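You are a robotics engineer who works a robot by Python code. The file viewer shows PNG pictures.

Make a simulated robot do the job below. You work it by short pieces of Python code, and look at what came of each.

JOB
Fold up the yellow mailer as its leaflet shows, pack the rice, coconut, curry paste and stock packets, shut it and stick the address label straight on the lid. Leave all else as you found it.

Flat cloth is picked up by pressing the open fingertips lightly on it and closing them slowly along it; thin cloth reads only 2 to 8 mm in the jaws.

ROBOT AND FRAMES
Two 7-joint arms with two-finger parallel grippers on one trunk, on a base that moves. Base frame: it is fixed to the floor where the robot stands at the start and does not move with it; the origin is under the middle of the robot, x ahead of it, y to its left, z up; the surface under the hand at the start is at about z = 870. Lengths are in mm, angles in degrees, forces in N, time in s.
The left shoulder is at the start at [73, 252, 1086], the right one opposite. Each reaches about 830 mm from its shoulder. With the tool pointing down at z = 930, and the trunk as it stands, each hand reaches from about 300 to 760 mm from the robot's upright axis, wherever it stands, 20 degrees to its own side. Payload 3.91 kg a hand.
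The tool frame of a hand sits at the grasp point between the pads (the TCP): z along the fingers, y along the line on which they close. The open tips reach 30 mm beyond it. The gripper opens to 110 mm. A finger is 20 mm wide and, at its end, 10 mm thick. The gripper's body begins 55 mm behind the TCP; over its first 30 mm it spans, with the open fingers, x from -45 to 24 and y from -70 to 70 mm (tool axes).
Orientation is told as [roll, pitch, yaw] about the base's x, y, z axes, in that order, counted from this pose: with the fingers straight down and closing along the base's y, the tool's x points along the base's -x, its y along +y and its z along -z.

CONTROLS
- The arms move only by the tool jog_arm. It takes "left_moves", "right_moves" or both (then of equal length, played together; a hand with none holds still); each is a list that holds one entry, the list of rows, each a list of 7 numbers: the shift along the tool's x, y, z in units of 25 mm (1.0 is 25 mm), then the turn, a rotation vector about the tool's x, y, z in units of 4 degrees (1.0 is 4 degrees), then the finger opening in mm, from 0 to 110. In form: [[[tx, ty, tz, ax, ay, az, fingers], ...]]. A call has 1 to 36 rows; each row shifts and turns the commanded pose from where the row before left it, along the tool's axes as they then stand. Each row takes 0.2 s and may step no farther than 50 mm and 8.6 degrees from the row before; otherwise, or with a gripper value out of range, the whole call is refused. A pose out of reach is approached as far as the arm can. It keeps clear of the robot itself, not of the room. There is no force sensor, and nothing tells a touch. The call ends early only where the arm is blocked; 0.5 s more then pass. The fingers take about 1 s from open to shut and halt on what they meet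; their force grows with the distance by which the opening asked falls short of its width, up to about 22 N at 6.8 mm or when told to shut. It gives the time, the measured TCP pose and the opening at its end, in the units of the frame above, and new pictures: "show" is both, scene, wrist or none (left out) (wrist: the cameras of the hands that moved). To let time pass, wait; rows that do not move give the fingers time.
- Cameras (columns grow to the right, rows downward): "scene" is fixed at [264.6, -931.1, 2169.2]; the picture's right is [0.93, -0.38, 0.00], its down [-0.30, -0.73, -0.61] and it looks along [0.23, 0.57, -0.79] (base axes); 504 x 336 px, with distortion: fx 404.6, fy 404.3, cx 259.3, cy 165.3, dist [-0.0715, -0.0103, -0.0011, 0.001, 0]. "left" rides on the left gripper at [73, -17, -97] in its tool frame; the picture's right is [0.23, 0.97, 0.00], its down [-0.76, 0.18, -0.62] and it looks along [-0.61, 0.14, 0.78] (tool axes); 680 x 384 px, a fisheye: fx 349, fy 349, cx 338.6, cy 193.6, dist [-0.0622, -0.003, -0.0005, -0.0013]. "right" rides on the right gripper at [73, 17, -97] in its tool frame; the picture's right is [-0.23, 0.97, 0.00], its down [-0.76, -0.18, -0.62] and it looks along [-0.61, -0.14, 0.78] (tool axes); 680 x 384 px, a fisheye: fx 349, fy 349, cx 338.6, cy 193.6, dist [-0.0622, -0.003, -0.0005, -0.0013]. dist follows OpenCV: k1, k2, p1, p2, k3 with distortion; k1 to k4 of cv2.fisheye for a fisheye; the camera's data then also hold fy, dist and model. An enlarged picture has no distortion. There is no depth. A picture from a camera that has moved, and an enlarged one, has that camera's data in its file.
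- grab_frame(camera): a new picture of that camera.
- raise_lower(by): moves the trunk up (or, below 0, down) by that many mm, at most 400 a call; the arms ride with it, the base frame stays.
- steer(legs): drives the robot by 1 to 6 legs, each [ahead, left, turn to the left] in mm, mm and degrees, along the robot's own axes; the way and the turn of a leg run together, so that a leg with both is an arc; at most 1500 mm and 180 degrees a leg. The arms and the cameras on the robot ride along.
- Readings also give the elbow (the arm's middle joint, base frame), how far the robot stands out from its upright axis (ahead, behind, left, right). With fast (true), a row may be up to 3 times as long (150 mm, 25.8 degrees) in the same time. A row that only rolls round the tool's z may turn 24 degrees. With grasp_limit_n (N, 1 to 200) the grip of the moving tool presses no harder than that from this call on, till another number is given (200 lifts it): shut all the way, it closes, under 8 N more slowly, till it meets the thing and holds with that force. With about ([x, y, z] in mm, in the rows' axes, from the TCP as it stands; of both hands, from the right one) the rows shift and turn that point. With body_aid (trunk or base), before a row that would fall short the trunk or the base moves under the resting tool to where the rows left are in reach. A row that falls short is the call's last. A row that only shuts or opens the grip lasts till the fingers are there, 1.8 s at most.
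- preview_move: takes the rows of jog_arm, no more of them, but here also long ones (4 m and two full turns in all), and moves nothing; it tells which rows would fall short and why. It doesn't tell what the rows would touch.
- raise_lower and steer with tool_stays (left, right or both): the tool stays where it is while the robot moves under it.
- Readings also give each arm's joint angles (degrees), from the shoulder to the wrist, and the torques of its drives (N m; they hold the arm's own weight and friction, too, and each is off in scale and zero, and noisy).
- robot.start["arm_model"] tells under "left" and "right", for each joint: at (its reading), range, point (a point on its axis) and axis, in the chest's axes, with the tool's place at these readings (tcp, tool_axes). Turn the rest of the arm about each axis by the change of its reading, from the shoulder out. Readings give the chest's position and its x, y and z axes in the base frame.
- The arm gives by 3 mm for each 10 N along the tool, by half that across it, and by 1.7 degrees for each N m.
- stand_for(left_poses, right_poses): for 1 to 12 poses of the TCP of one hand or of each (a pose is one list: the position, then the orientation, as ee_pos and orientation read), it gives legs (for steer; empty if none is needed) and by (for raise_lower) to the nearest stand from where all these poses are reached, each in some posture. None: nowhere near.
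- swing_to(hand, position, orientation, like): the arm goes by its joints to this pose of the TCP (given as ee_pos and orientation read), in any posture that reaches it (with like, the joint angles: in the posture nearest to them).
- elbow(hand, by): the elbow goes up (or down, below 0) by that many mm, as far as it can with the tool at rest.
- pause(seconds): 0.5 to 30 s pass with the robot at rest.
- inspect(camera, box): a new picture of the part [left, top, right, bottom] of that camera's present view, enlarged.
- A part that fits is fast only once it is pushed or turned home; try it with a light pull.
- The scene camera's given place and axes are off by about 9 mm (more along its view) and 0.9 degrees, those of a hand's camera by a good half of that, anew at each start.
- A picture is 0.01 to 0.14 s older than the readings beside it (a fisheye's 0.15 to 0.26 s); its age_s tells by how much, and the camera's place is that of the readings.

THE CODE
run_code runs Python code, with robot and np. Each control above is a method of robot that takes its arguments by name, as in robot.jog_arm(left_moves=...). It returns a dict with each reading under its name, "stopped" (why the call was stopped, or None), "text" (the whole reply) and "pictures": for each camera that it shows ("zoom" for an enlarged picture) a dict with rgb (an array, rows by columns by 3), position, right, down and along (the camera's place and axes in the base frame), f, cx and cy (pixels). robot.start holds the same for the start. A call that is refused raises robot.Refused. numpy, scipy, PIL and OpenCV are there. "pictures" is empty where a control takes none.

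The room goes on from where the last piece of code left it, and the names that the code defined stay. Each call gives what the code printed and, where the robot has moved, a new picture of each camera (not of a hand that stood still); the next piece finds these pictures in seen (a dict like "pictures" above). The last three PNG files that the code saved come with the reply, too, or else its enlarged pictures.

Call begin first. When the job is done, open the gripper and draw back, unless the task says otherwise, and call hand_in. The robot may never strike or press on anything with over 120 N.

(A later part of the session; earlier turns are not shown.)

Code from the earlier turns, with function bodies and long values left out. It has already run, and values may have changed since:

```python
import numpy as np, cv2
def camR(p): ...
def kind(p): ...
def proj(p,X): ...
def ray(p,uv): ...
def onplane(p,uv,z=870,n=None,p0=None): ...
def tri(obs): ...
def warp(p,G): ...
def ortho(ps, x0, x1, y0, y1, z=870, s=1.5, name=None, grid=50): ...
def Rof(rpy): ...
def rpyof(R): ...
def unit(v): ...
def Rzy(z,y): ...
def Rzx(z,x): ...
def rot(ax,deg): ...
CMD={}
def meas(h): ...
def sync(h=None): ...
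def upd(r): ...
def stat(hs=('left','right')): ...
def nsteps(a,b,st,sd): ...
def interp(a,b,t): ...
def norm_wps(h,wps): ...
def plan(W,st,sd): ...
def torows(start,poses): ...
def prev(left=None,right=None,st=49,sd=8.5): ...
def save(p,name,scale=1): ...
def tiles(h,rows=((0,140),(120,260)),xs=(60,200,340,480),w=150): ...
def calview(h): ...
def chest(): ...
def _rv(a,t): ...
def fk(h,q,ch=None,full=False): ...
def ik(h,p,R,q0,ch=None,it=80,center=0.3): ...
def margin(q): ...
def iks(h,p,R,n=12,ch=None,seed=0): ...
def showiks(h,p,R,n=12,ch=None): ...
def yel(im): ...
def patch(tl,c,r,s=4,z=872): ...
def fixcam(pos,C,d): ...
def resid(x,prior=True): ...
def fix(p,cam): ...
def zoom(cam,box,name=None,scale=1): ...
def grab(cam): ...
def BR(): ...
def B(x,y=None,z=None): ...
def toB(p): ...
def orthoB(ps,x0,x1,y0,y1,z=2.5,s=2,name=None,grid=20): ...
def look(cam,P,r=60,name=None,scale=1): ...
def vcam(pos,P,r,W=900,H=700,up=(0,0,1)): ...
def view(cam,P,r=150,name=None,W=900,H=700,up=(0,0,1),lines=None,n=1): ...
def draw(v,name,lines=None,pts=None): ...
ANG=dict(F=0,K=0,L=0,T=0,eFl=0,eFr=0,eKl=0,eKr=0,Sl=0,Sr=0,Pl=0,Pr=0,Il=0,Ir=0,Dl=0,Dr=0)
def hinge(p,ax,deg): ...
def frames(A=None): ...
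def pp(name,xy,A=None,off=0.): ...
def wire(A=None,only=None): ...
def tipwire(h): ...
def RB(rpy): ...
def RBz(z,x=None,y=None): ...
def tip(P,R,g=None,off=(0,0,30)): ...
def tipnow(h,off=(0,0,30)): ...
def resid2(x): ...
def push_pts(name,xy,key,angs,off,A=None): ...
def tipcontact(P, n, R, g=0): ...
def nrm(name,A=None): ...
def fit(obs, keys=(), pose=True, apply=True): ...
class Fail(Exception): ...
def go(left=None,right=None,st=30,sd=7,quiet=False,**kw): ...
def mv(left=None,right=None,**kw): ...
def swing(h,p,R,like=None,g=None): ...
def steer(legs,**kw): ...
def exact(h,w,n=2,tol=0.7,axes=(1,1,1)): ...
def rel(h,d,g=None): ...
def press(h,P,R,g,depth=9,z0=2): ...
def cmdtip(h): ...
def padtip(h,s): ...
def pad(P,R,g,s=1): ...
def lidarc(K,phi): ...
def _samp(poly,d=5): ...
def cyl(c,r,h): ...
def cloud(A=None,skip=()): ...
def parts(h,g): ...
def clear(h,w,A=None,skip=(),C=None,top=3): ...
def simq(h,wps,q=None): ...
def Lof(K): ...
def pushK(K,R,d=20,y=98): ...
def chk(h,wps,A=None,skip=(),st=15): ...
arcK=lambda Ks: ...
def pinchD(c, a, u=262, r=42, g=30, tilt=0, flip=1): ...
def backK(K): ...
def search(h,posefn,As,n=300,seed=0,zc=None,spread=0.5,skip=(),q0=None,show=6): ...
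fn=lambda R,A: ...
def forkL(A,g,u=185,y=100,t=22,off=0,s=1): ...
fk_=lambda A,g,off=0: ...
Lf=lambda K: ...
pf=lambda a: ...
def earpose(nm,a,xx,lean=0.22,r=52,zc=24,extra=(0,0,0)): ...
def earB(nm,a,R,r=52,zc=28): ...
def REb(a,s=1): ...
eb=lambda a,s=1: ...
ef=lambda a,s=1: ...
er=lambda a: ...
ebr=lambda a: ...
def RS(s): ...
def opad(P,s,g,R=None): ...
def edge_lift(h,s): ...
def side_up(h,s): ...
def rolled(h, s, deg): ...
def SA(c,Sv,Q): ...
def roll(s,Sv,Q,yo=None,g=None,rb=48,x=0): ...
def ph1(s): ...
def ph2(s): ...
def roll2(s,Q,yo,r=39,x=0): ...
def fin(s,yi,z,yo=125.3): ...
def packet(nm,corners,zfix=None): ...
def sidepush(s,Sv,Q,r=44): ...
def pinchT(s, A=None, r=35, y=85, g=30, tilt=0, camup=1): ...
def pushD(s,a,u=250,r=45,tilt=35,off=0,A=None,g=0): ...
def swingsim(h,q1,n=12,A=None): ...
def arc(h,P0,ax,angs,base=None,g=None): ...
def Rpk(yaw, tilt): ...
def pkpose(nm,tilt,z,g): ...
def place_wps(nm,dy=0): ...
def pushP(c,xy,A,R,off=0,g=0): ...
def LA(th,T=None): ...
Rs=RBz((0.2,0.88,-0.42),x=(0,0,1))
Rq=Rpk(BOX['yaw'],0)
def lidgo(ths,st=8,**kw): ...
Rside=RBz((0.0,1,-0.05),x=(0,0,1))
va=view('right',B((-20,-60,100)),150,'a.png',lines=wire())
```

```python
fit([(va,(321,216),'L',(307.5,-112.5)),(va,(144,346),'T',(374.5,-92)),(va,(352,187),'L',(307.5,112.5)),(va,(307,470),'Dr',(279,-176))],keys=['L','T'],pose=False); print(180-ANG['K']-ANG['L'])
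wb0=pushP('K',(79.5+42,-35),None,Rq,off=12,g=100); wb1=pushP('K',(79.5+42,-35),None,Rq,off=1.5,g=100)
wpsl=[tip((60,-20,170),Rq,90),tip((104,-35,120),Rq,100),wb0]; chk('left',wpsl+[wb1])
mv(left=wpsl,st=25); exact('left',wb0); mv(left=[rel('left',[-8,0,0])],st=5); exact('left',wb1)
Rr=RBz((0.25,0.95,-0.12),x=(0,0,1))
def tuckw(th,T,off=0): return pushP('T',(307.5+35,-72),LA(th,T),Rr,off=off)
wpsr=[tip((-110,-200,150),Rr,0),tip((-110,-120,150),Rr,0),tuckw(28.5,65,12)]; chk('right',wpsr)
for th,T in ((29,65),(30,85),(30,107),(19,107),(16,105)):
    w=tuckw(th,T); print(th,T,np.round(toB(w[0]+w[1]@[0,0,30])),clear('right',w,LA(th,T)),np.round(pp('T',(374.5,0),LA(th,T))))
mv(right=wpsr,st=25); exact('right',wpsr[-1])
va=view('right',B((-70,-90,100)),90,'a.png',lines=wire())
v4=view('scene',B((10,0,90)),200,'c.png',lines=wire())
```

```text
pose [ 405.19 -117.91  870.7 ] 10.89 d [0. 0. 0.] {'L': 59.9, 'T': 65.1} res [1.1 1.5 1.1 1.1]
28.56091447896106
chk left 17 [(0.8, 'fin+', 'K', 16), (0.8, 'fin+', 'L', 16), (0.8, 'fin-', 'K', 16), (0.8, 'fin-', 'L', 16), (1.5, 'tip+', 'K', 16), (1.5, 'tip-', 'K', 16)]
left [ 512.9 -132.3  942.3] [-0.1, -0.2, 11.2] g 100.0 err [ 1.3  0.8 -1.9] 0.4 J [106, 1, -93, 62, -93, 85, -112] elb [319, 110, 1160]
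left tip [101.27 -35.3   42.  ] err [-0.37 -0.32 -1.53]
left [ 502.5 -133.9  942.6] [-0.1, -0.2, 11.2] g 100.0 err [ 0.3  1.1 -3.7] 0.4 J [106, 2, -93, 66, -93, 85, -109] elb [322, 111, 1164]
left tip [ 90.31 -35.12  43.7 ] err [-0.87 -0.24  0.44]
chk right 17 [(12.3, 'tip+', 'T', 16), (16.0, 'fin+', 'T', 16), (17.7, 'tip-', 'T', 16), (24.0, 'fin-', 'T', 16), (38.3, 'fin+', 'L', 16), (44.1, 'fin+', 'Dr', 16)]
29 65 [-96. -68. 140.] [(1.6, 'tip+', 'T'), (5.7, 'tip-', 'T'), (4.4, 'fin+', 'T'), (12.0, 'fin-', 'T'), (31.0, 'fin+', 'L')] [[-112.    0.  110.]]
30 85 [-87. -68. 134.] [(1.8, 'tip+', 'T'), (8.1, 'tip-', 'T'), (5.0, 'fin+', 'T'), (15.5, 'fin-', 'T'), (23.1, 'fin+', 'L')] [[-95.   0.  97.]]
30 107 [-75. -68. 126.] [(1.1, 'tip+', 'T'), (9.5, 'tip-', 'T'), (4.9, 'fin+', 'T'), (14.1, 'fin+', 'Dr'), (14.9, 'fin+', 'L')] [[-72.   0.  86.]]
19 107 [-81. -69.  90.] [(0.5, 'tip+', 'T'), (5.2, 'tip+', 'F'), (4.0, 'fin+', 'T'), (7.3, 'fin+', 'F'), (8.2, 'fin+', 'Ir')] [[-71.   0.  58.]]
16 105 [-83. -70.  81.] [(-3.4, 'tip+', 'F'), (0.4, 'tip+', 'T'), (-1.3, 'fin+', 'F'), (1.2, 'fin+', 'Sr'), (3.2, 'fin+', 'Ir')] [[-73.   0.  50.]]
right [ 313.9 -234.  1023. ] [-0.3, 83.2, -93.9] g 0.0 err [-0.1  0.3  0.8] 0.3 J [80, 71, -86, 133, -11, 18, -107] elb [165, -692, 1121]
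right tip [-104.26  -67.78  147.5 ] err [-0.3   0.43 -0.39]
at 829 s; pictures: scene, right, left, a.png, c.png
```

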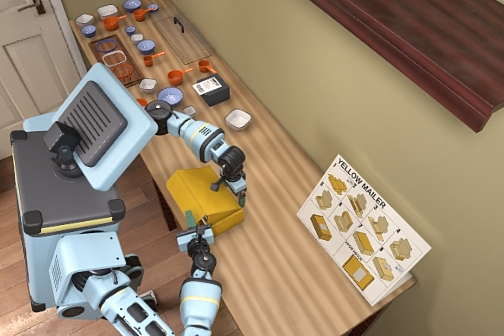

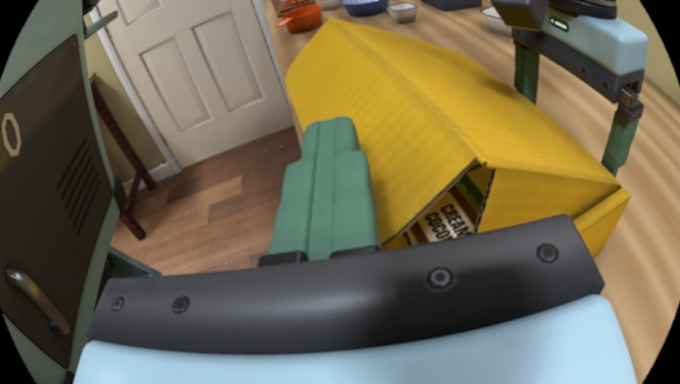

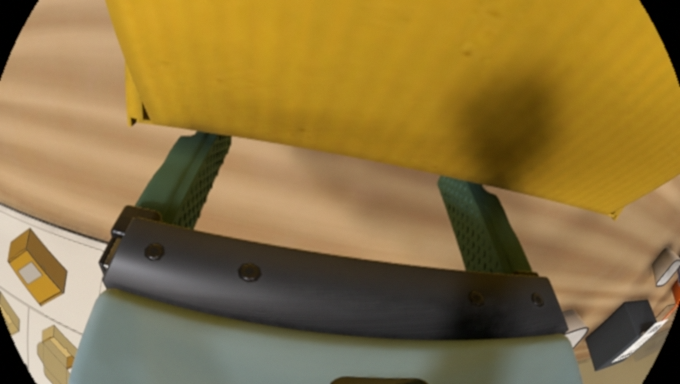

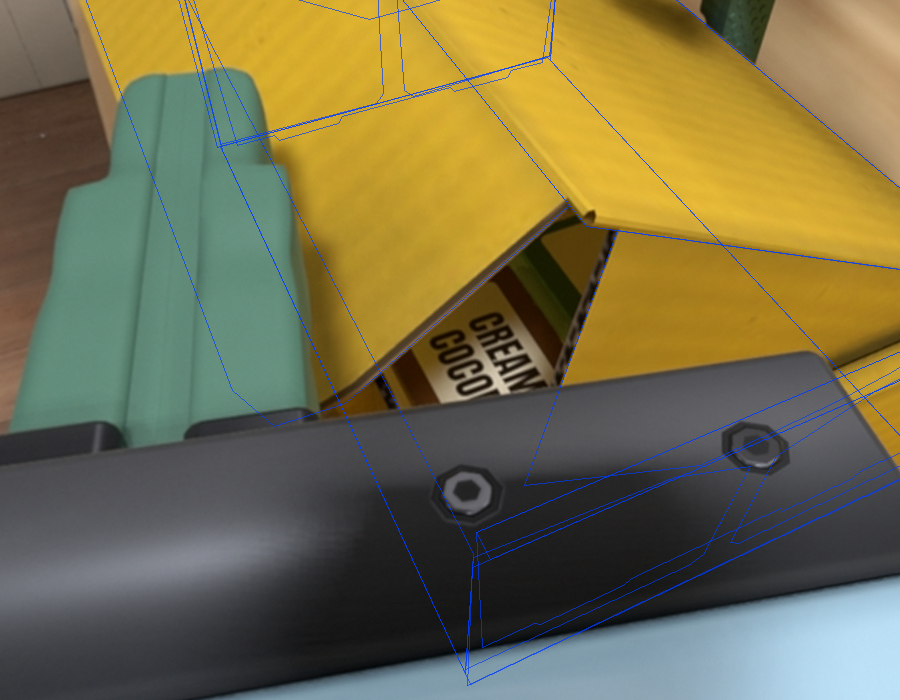

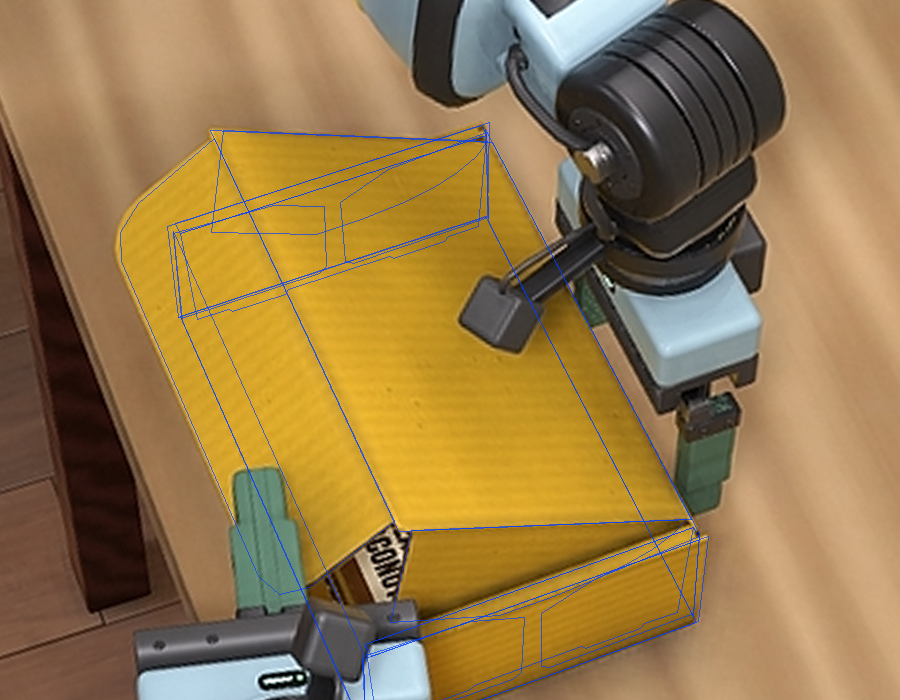

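```python
mv(right=[tuckw(28.7,65),tuckw(29.5,72),tuckw(30.5,80),tuckw(31,88)],st=5)
upd(robot.pause(seconds=0.5)); print(tipnow('right'))
va=view('right',B((-70,-90,100)),90,'a.png',lines=wire(LA(31,88),only=['T','L','F','Dr']))
v4=view('scene',B((-60,0,100)),150,'c.png',lines=wire(LA(31,88),only=['T','L','F','Dr']))
```

```text
right [ 332.4 -229.8 1011.3] [-0.9, 83.2, -94.3] g 0.0 err [-0.5  0.9  1.7] 0.5 J [79, 68, -86, 128, -11, 20, -108] elb [179, -681, 1114]
[-85.11 -67.18 137.05]
at 832 s; pictures: scene, right, a.png, c.png
```

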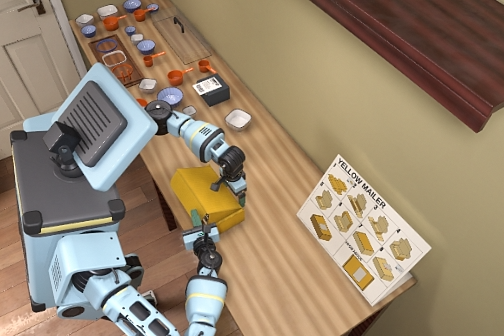

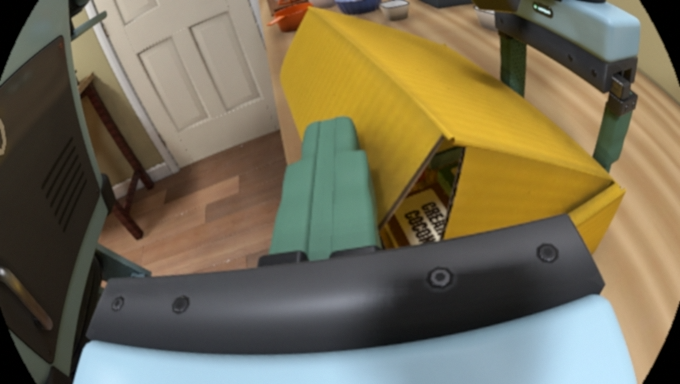

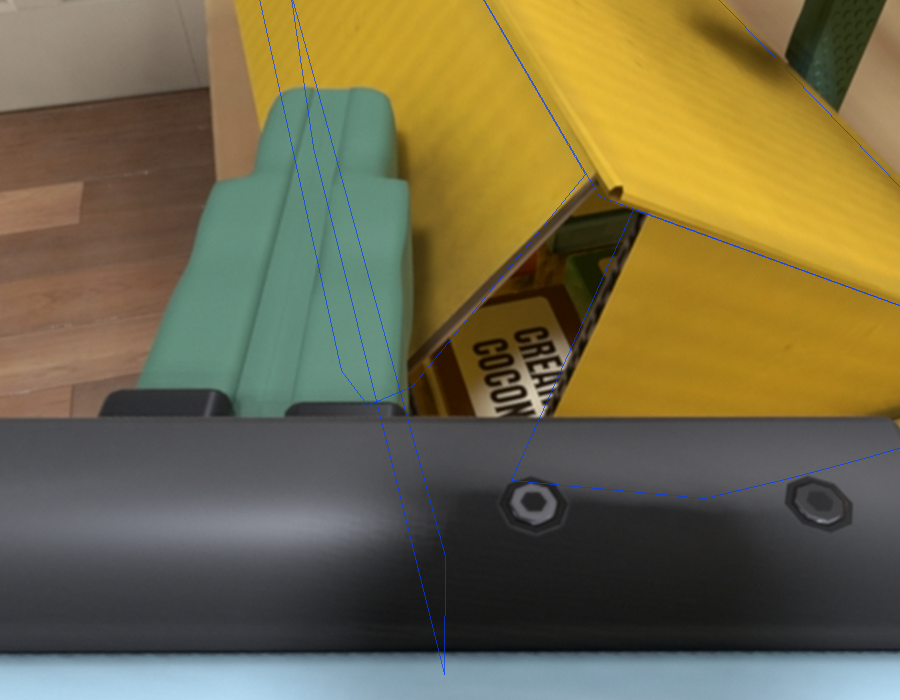

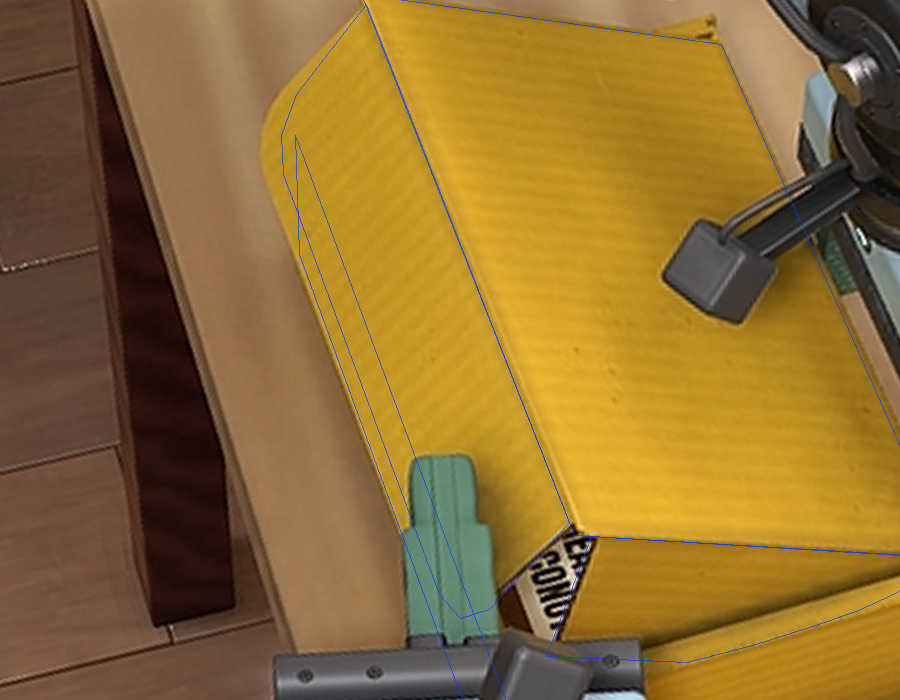

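```python
mv(right=[tuckw(31,96),tuckw(30.5,104),tuckw(29.5,111)],st=5)
print(tipnow('right'))
v4=view('scene',B((-60,0,90)),130,'c.png',lines=wire(LA(29.5,107),only=['T','F']))
draw(v4,'b.png')
va=view('right',B((-70,-40,100)),110,'a.png',lines=wire(LA(29.5,107),only=['T','F','Dr']))
```

```text
right [ 342.  -228.7  998.5] [-0.7, 83.4, -94.0] g 0.0 err [-2.   0.3  1.6] 0.7 J [78, 66, -85, 125, -11, 22, -109] elb [187, -678, 1103]
[-75.69 -67.96 124.35]
at 833 s; pictures: scene, right, c.png, b.png, a.png
```

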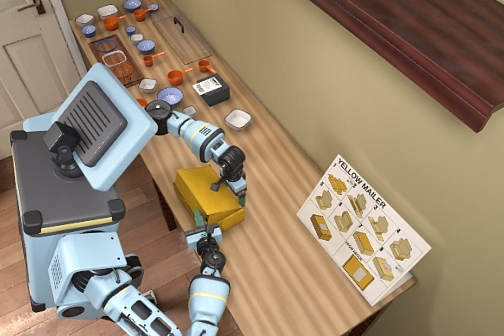

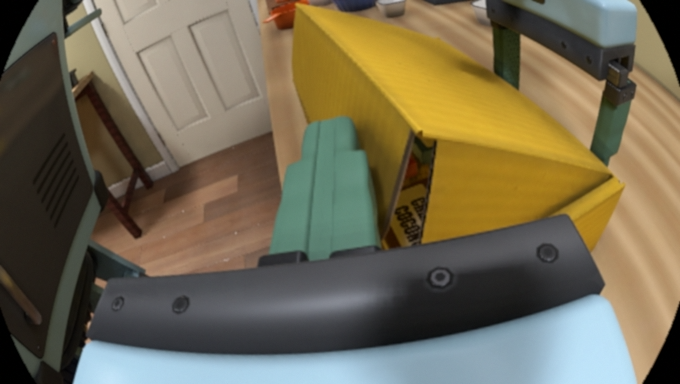

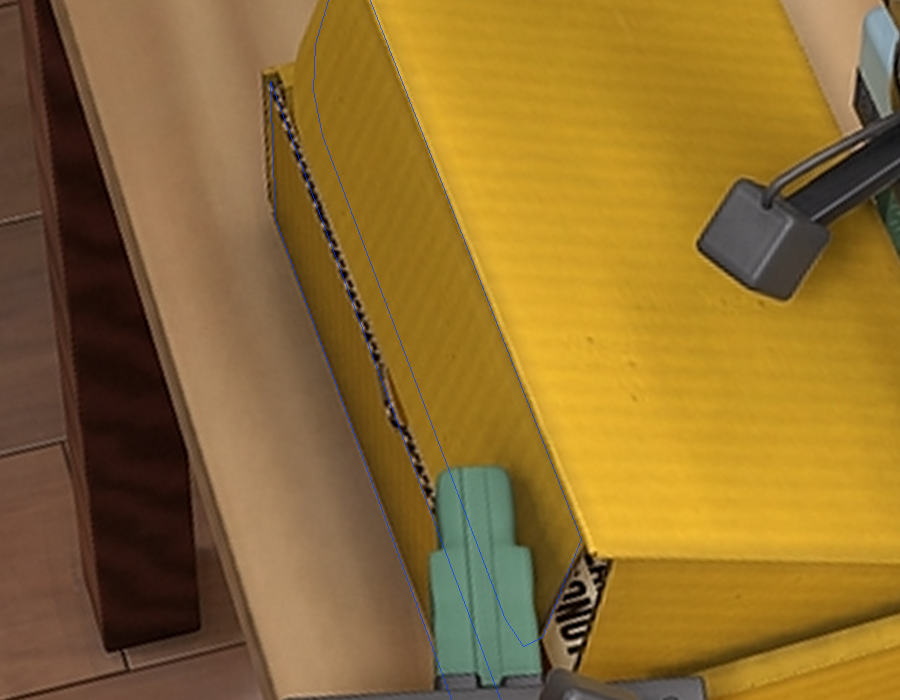

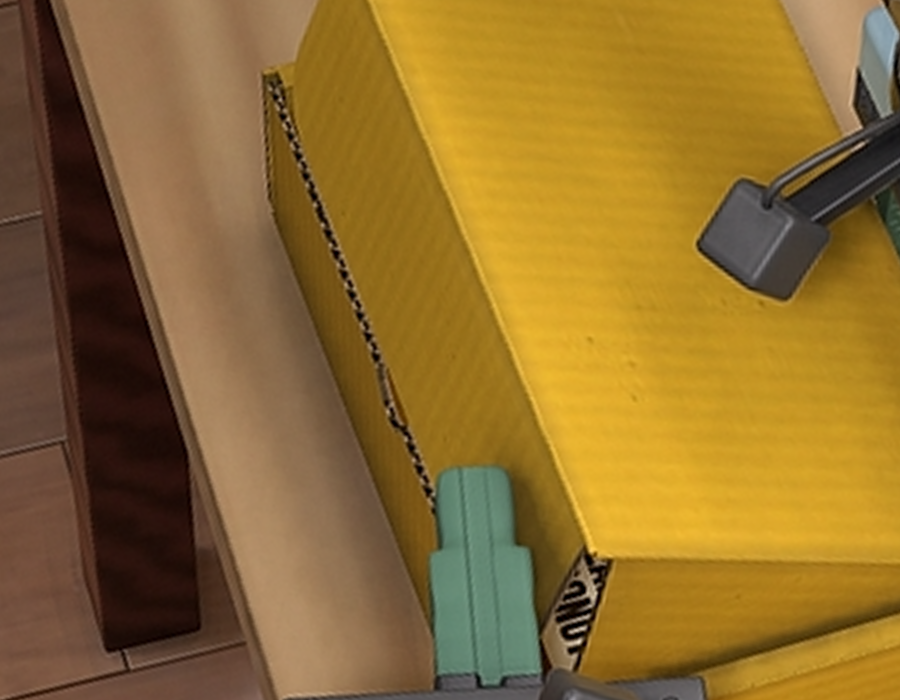

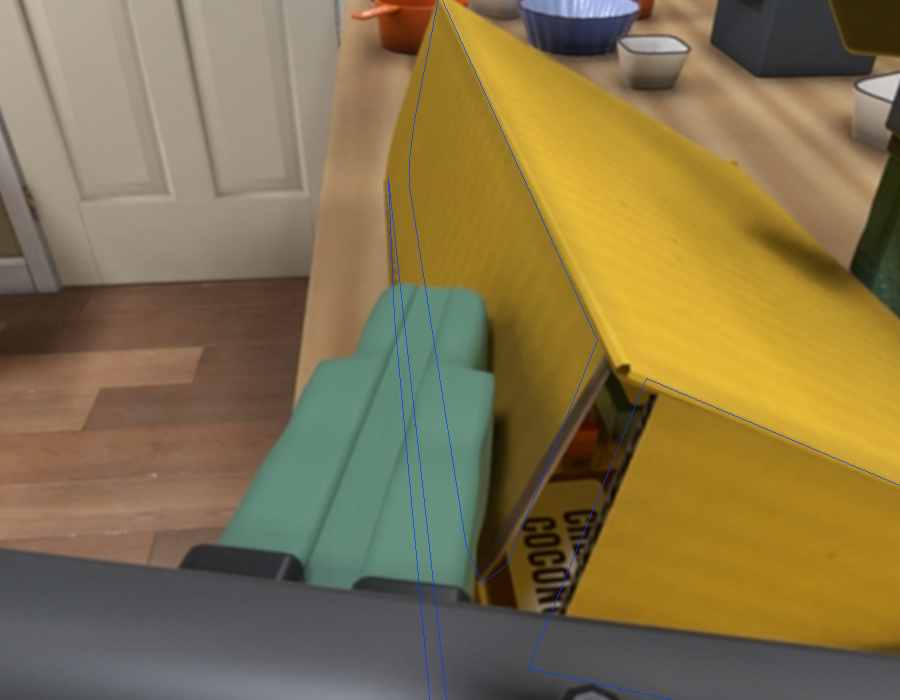

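```python
mv(right=[rel('right',[4.5,0,-0.5])],st=5)
print(tipnow('right'))
upd(robot.pause(seconds=0.5))
v4=view('scene',B((-60,0,90)),130,'c.png')
va=view('right',B((-70,-40,100)),110,'a.png',lines=wire(LA(29.5,107),only=['T','F','Dr']))
```

```text
right [ 346.1 -227.5  998.8] [-1.2, 83.4, -94.4] g 0.0 err [-2.3  0.6  2.4] 0.8 J [78, 66, -85, 124, -11, 22, -108] elb [187, -673, 1102]
[-71.49 -67.54 124.65]
at 834 s; pictures: scene, right, c.png, a.png
```

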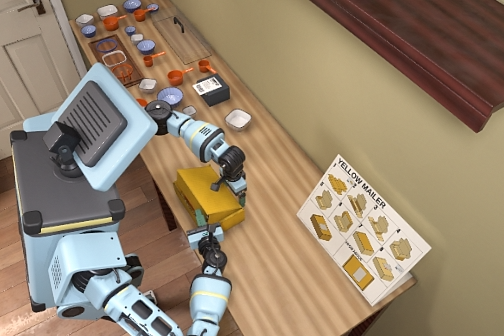

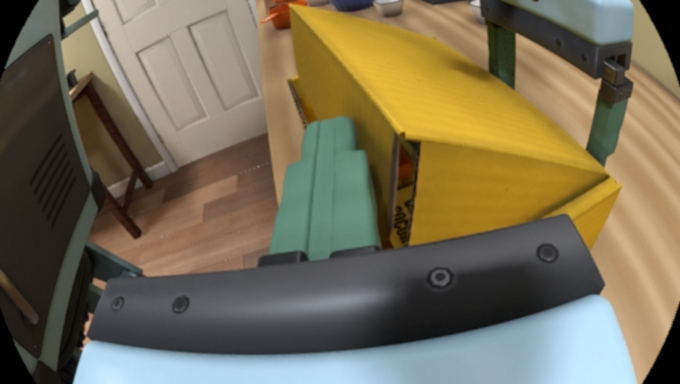

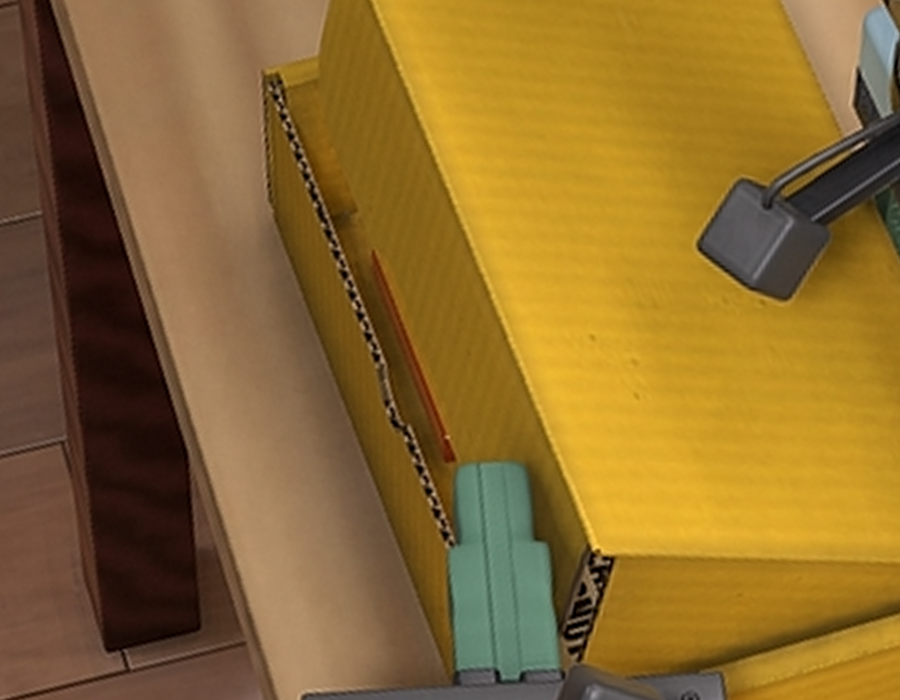

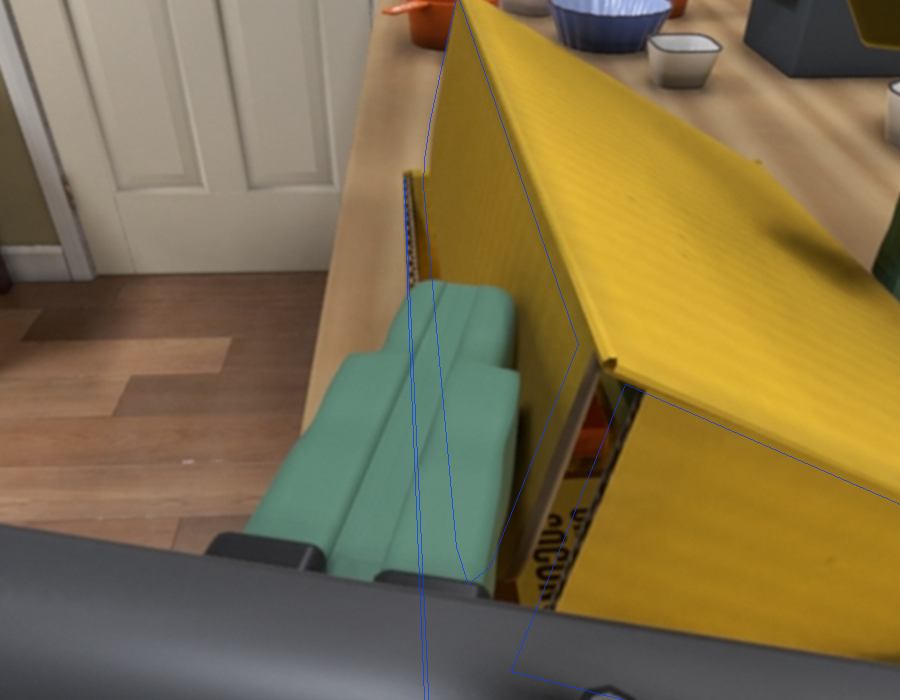

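```python
p0,R0_=CMD['right']
def off(dx,dz): return (p0+BR()@[dx,0,dz],R0_,0)
mv(right=[off(-3.5,-8),off(-6,-16),off(-8,-24),off(-9,-32)],st=9)
print(tipnow('right'))
mv(right=[off(-14,-32),off(-24,-30)],st=6)
upd(robot.pause(seconds=0.5))
v4=view('scene',B((-40,0,80)),150,'c.png')
va=view('right',B((-70,-40,90)),110,'a.png',lines=wire(LA(17,98),only=['T','F','Dr']))
```

```text
right [ 339.6 -229.1  963.7] [0.2, 83.4, -93.1] g 0.0 err [ 0.1  0.7 -0.7] 0.7 J [71, 64, -83, 122, -11, 23, -114] elb [178, -670, 1082]
[-78.12 -67.9   89.55]
right [ 325.7 -233.8  965.6] [-0.2, 83.2, -94.0] g 0.0 err [ 0.9 -1.1 -0.8] 0.2 J [69, 66, -82, 124, -11, 22, -115] elb [169, -675, 1084]
at 837 s; pictures: scene, right, c.png, a.png
```

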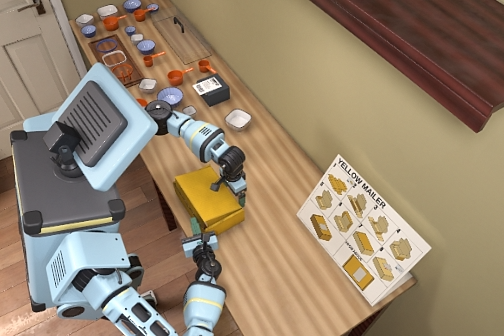

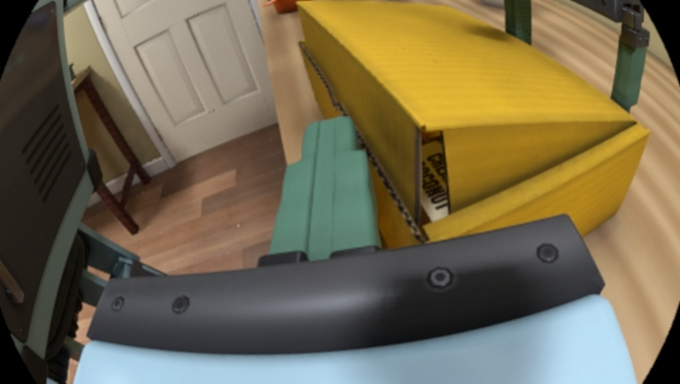

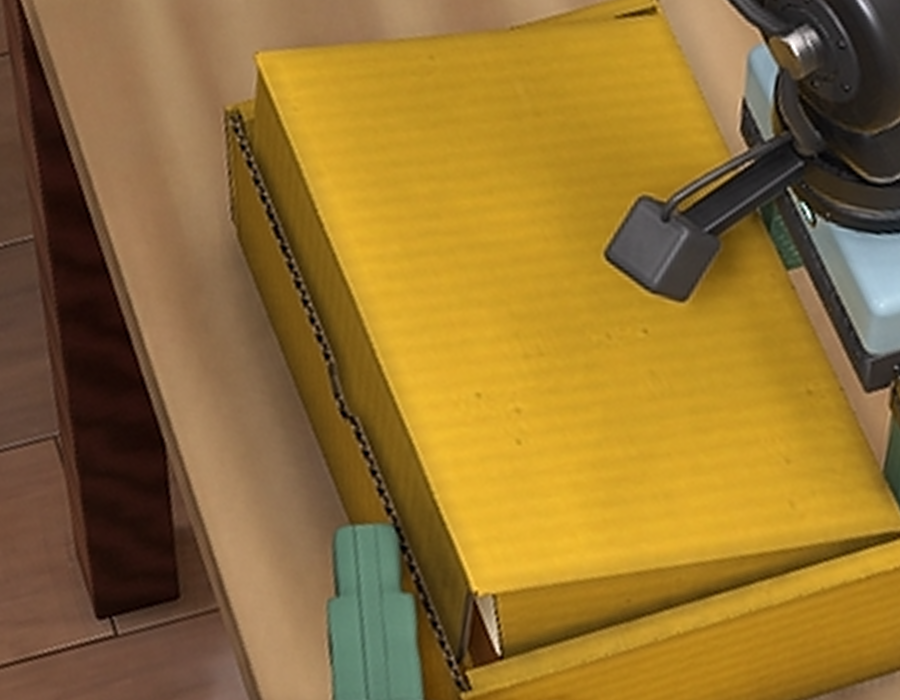

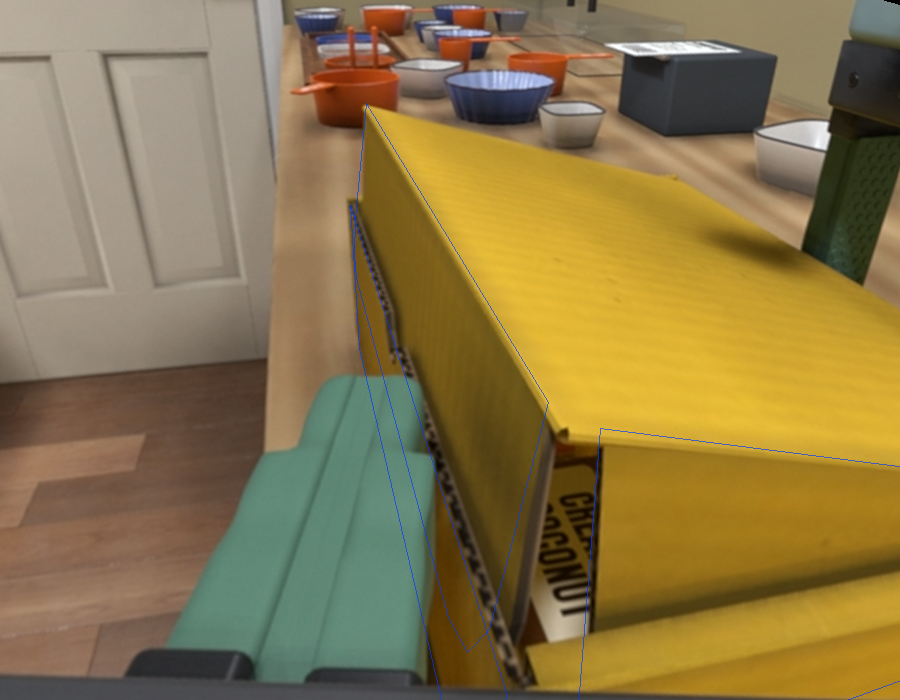

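```python
ANG.update(LA(16,98))
mv(right=[rel('right',[-8,-90,0]),tip((-50,-235,80),Rside,100)],st=25)
def lidw(t,off=0): return pushP('L',(292,0),LA(t),Rq,g=100,off=off)
mv(left=[rel('left',[8,0,0]),tip((100,-35,140),Rq,100),tip((20,0,150),Rq,100),lidw(16,12)],st=25); exact('left',lidw(16,12))
mv(left=[lidw(t) for t in (16,12,8,5,3)],st=6)
upd(robot.pause(seconds=0.5)); print(tipnow('left'))
va=view('right',B((-20,-60,70)),130,'a.png')
v4=view('scene',B((0,0,70)),170,'c.png')
```

```text
right [ 408.7 -384.   952.9] [-2.2, 87.1, -81.0] g 100.2 err [2.5 3.5 0.7] 0.3 J [74, 65, -80, 86, -10, 74, -114] elb [185, -674, 1097]
left [ 361.1 -127.1 1024. ] [-0.2, -0.2, 11.1] g 100.0 err [-1.5 -1.  -2.1] 0.3 J [114, 13, -90, 105, -87, 90, -82] elb [315, 182, 1215]
left tip [-42.6   -0.03 124.5 ] err [ 0.65  0.2  -0.95]
left [ 348.9 -128.9  982.7] [-0.1, -0.1, 11.0] g 99.9 err [ 0.9  0.  -1. ] 0.2 J [111, 13, -93, 107, -91, 87, -79] elb [317, 179, 1186]
[-57.48  -0.07  82.  ]
at 846 s; pictures: scene, right, left, a.png, c.png
```

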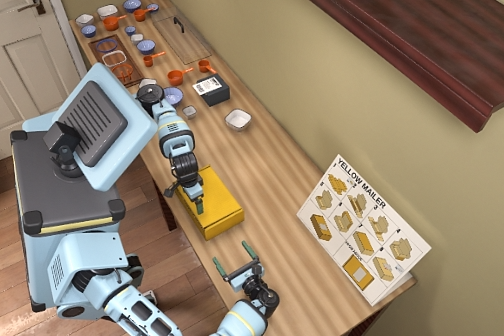

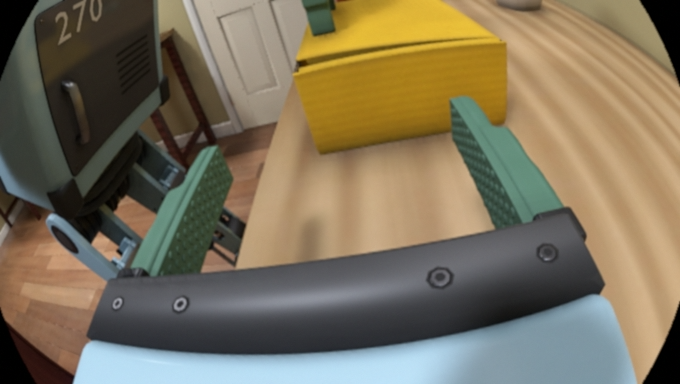

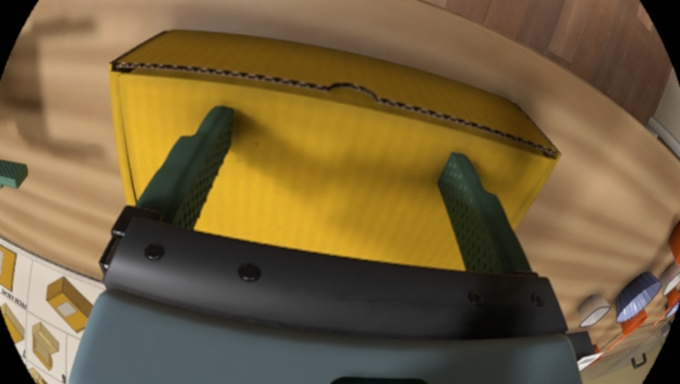

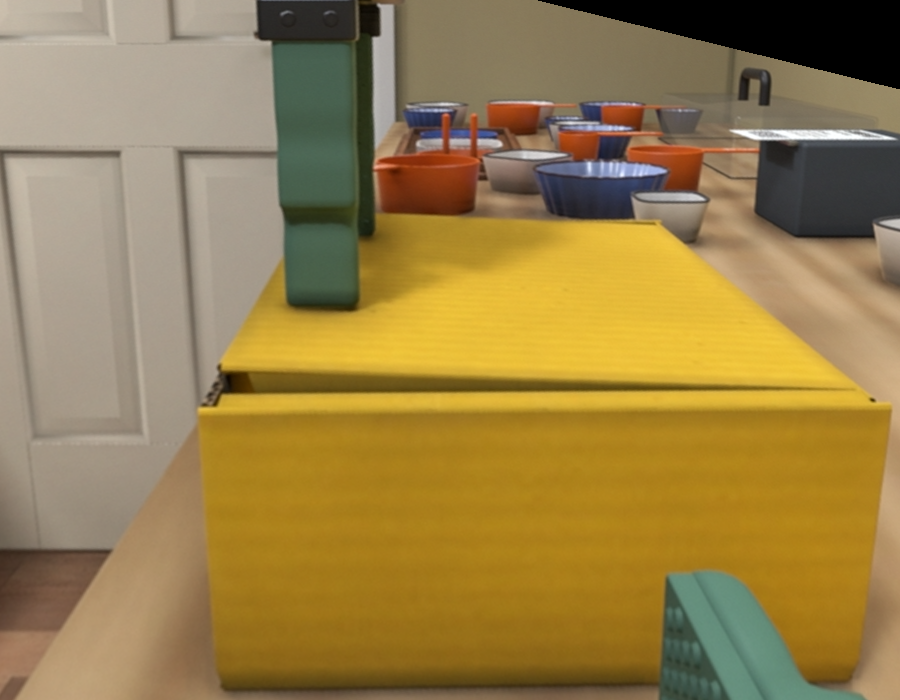

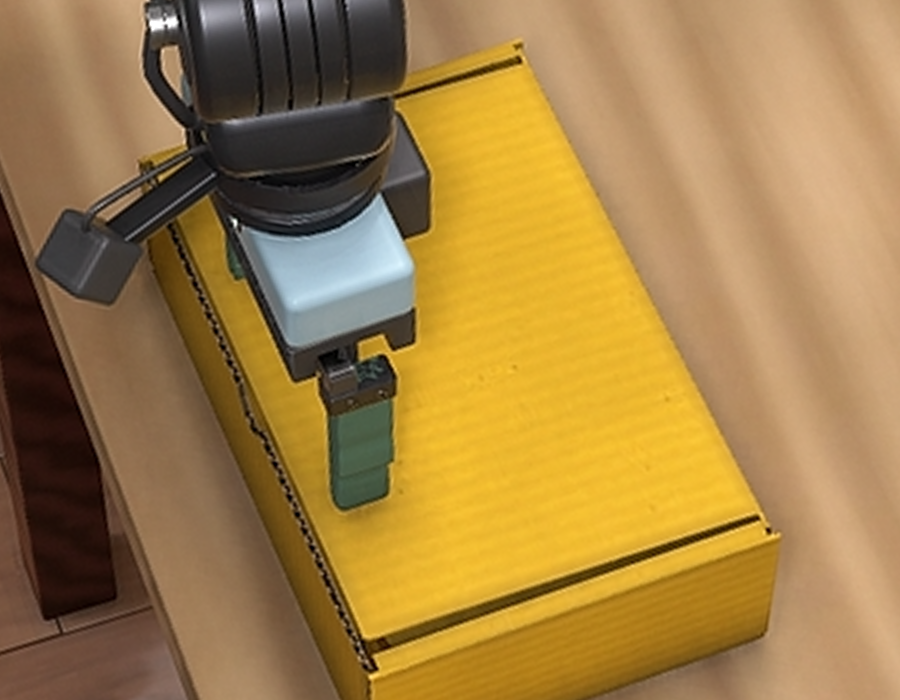

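```python
mv(left=[rel('left',[0,0,-8.5])],st=4); print(tipnow('left'))
upd(robot.pause(seconds=8)); print(tipnow('left'))
vh=view('right',B((-20,-60,70)),130,'b.png')
mv(left=[rel('left',[0,0,10])],st=3); mv(left=[rel('left',[0,0,50])],st=20)
upd(robot.pause(seconds=5))
va=view('right',B((-20,-60,70)),130,'a.png')
vb=view('left',B((-70,0,70)),140,'c.png')
```

```text
left [ 348.5 -129.4  974.3] [-0.1, -0.1, 11.1] g 100.0 err [ 0.5 -0.5 -0.9] 0.2 J [110, 13, -94, 107, -92, 87, -79] elb [315, 176, 1182]
[-57.79  -0.62  73.6 ]
[-57.79  -0.62  73.5 ]
left [ 348.  -127.9  983.4] [-0.2, -0.1, 11.1] g 100.0 err [ 0.   1.  -1.8] 0.3 J [111, 13, -93, 107, -91, 87, -79] elb [320, 179, 1187]
left [ 349.3 -127.1 1033.9] [-0.2, -0.1, 11.1] g 100.0 err [ 1.3  1.8 -1.3] 0.3 J [115, 13, -88, 107, -86, 91, -80] elb [315, 180, 1214]
at 862 s; pictures: scene, left, b.png, a.png, c.png
```

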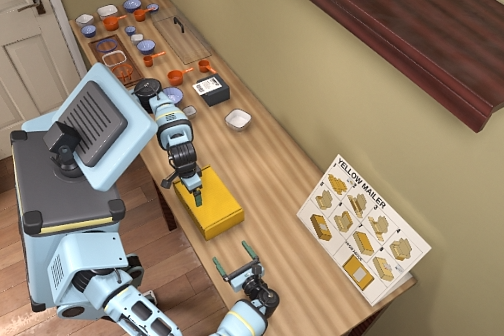

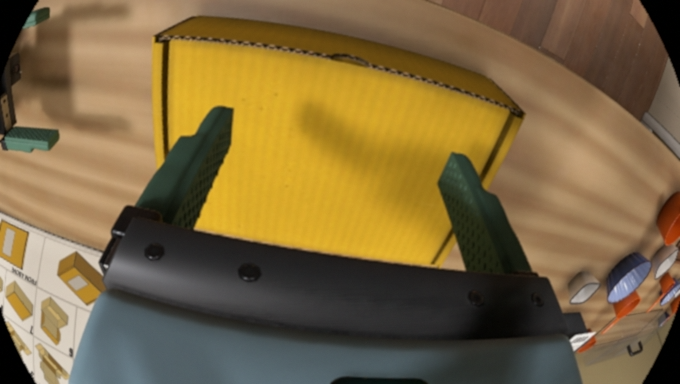

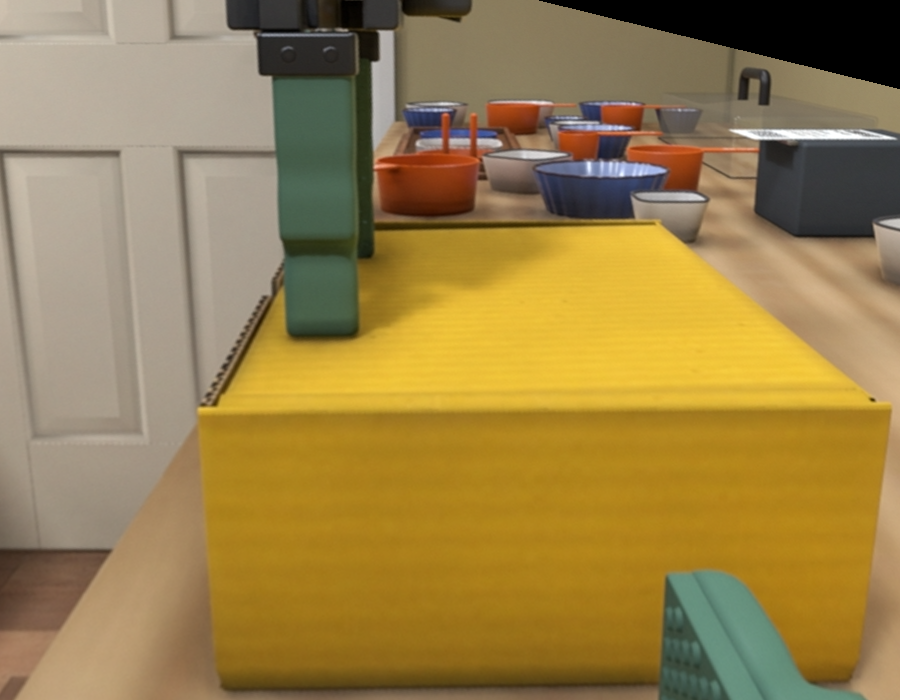

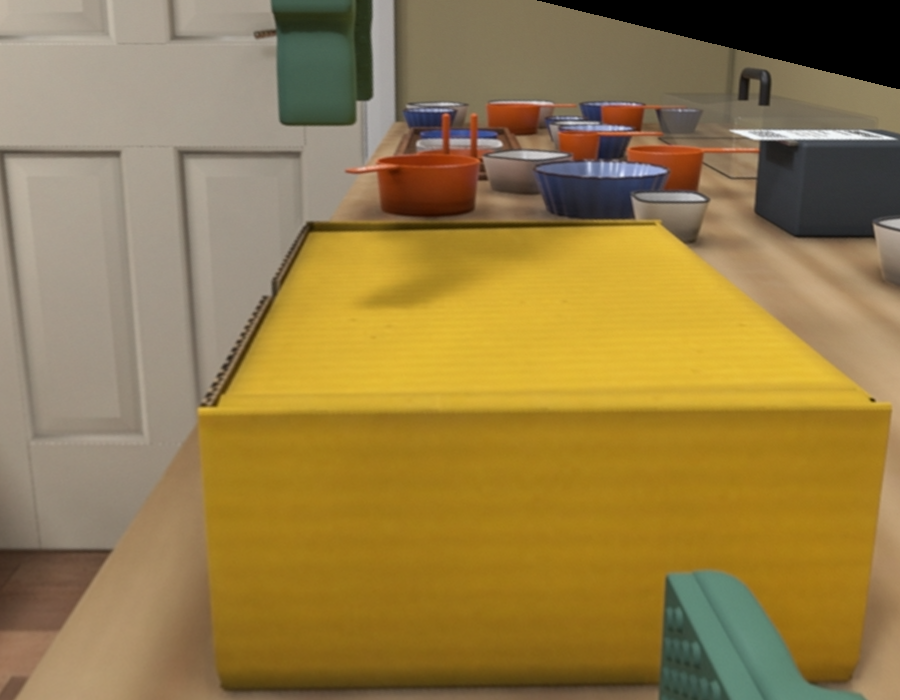

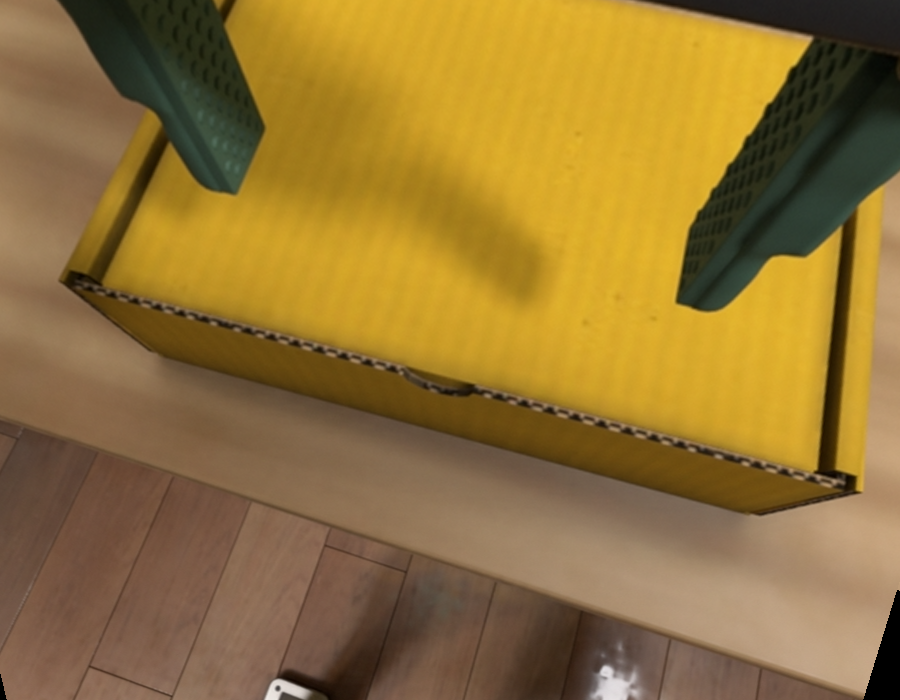

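```python
z1=zoom('scene',[335,235,415,305],'a.png')
z2=zoom('scene',[295,150,435,310],'b.png')
```

```text
at 862 s; pictures: a.png, b.png
```

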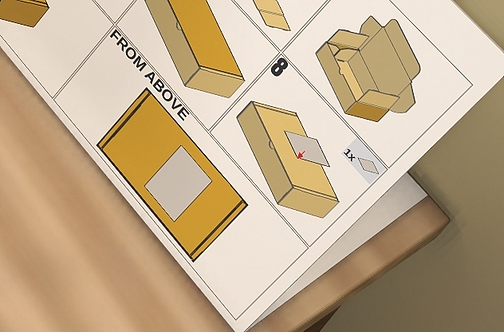

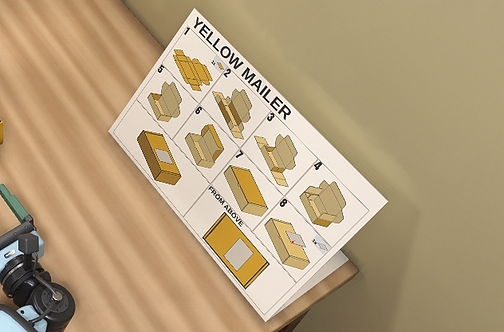

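```python
Hm=cv2.getPerspectiveTransform(np.float32([(147,88),(247,205),(196,261),(97,146)]),np.float32([(80.5,124.7),(80.5,-124.7),(-80.5,-124.7),(-80.5,124.7)]))
print(cv2.perspectiveTransform(np.float32([[(177,146),(210,183),(176,222),(145,186)]]),Hm))
PL=onplane(z1,(176,184),z=920); print(PL)
Rlook=Rzx((0.85,-0.15,-0.35),(0.35,0,0.9))
wps=[tip((-50,-260,170),Rside,100),(np.array([500,-440,1030.]),Rzx((0.7,0.6,-0.2),(0,0,1)),100),(np.array([540,-480,1010.]),Rzx((1,0.0,-0.05),(0,0,1)),110)]
chk('right',wps); print([np.round(q).astype(int).tolist() for q,e in simq('right',norm_wps('right',wps))])
mv(right=wps); upd(robot.pause(seconds=0.5))
vz=view('right',PL,110,'a.png')
```

```text
[[[ 49.11  25.53]
  [ 51.25 -55.3 ]
  [-58.25 -56.51]
  [-58.32  21.5 ]]]
[ 775.13 -585.    920.  ]
chk right 25 [(52.3, 'block', 'table', 0), (53.9, 'motor', 'table', 0), (58.3, 'wrist', 'table', 0), (73.1, 'body', 'table', 0), (82.9, 'tip+', 'table', 0), (82.9, 'tip-', 'table', 0)]
[[79, 72, -74, 92, -10, 76, -103], [61, 83, -58, 116, 8, 4, -112], [26, 51, -16, 119, -19, -39, -112]]
right [ 540.9 -477.4 1010.8] [-1.0, 87.3, 179.3] g 108.4 err [0.9 2.6 0.8] 0.3 J [23, 40, -7, 119, -11, -36, -130] elb [80, -604, 934]
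at 867 s; pictures: scene, right, a.png
```

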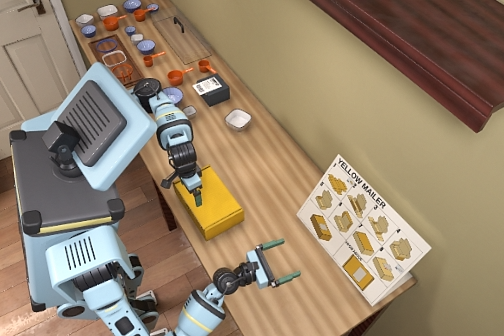

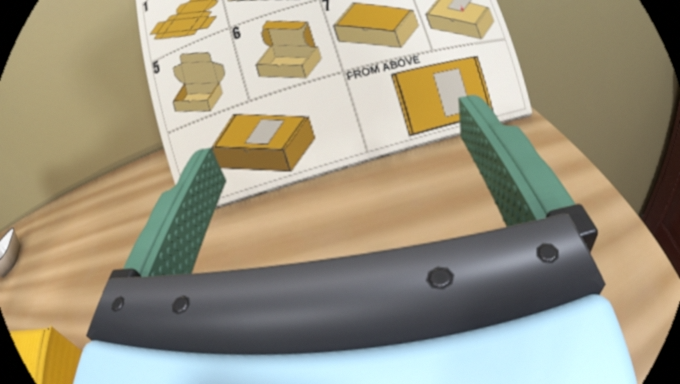

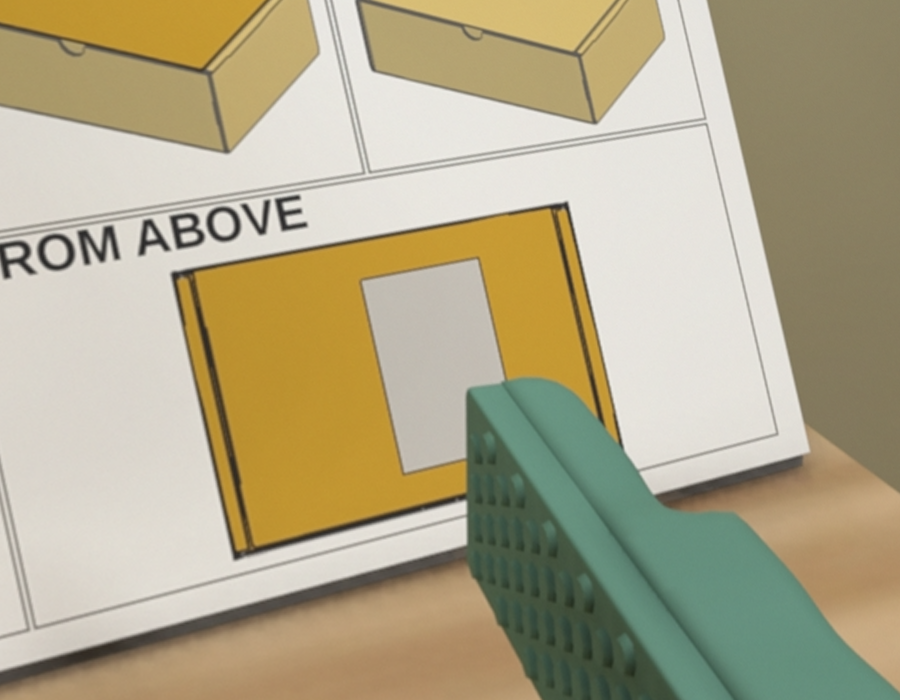

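```python
go(right=[(None,None,60),(None,None,10)]); upd(robot.pause(seconds=1))
vz=view('right',PL+[0,-8,3],85,'a.png')
vy=view('right',PL+[0,150,60],230,'b.png',n=2)
```

```text
right [ 541.7 -477.5 1011.3] [-1.5, 87.3, 178.9] g 9.0 err [1.7 2.5 1.3] 0.4 J [23, 40, -7, 119, -11, -36, -130] elb [84, -604, 938]
at 870 s; pictures: scene, right, a.png, b.png
```

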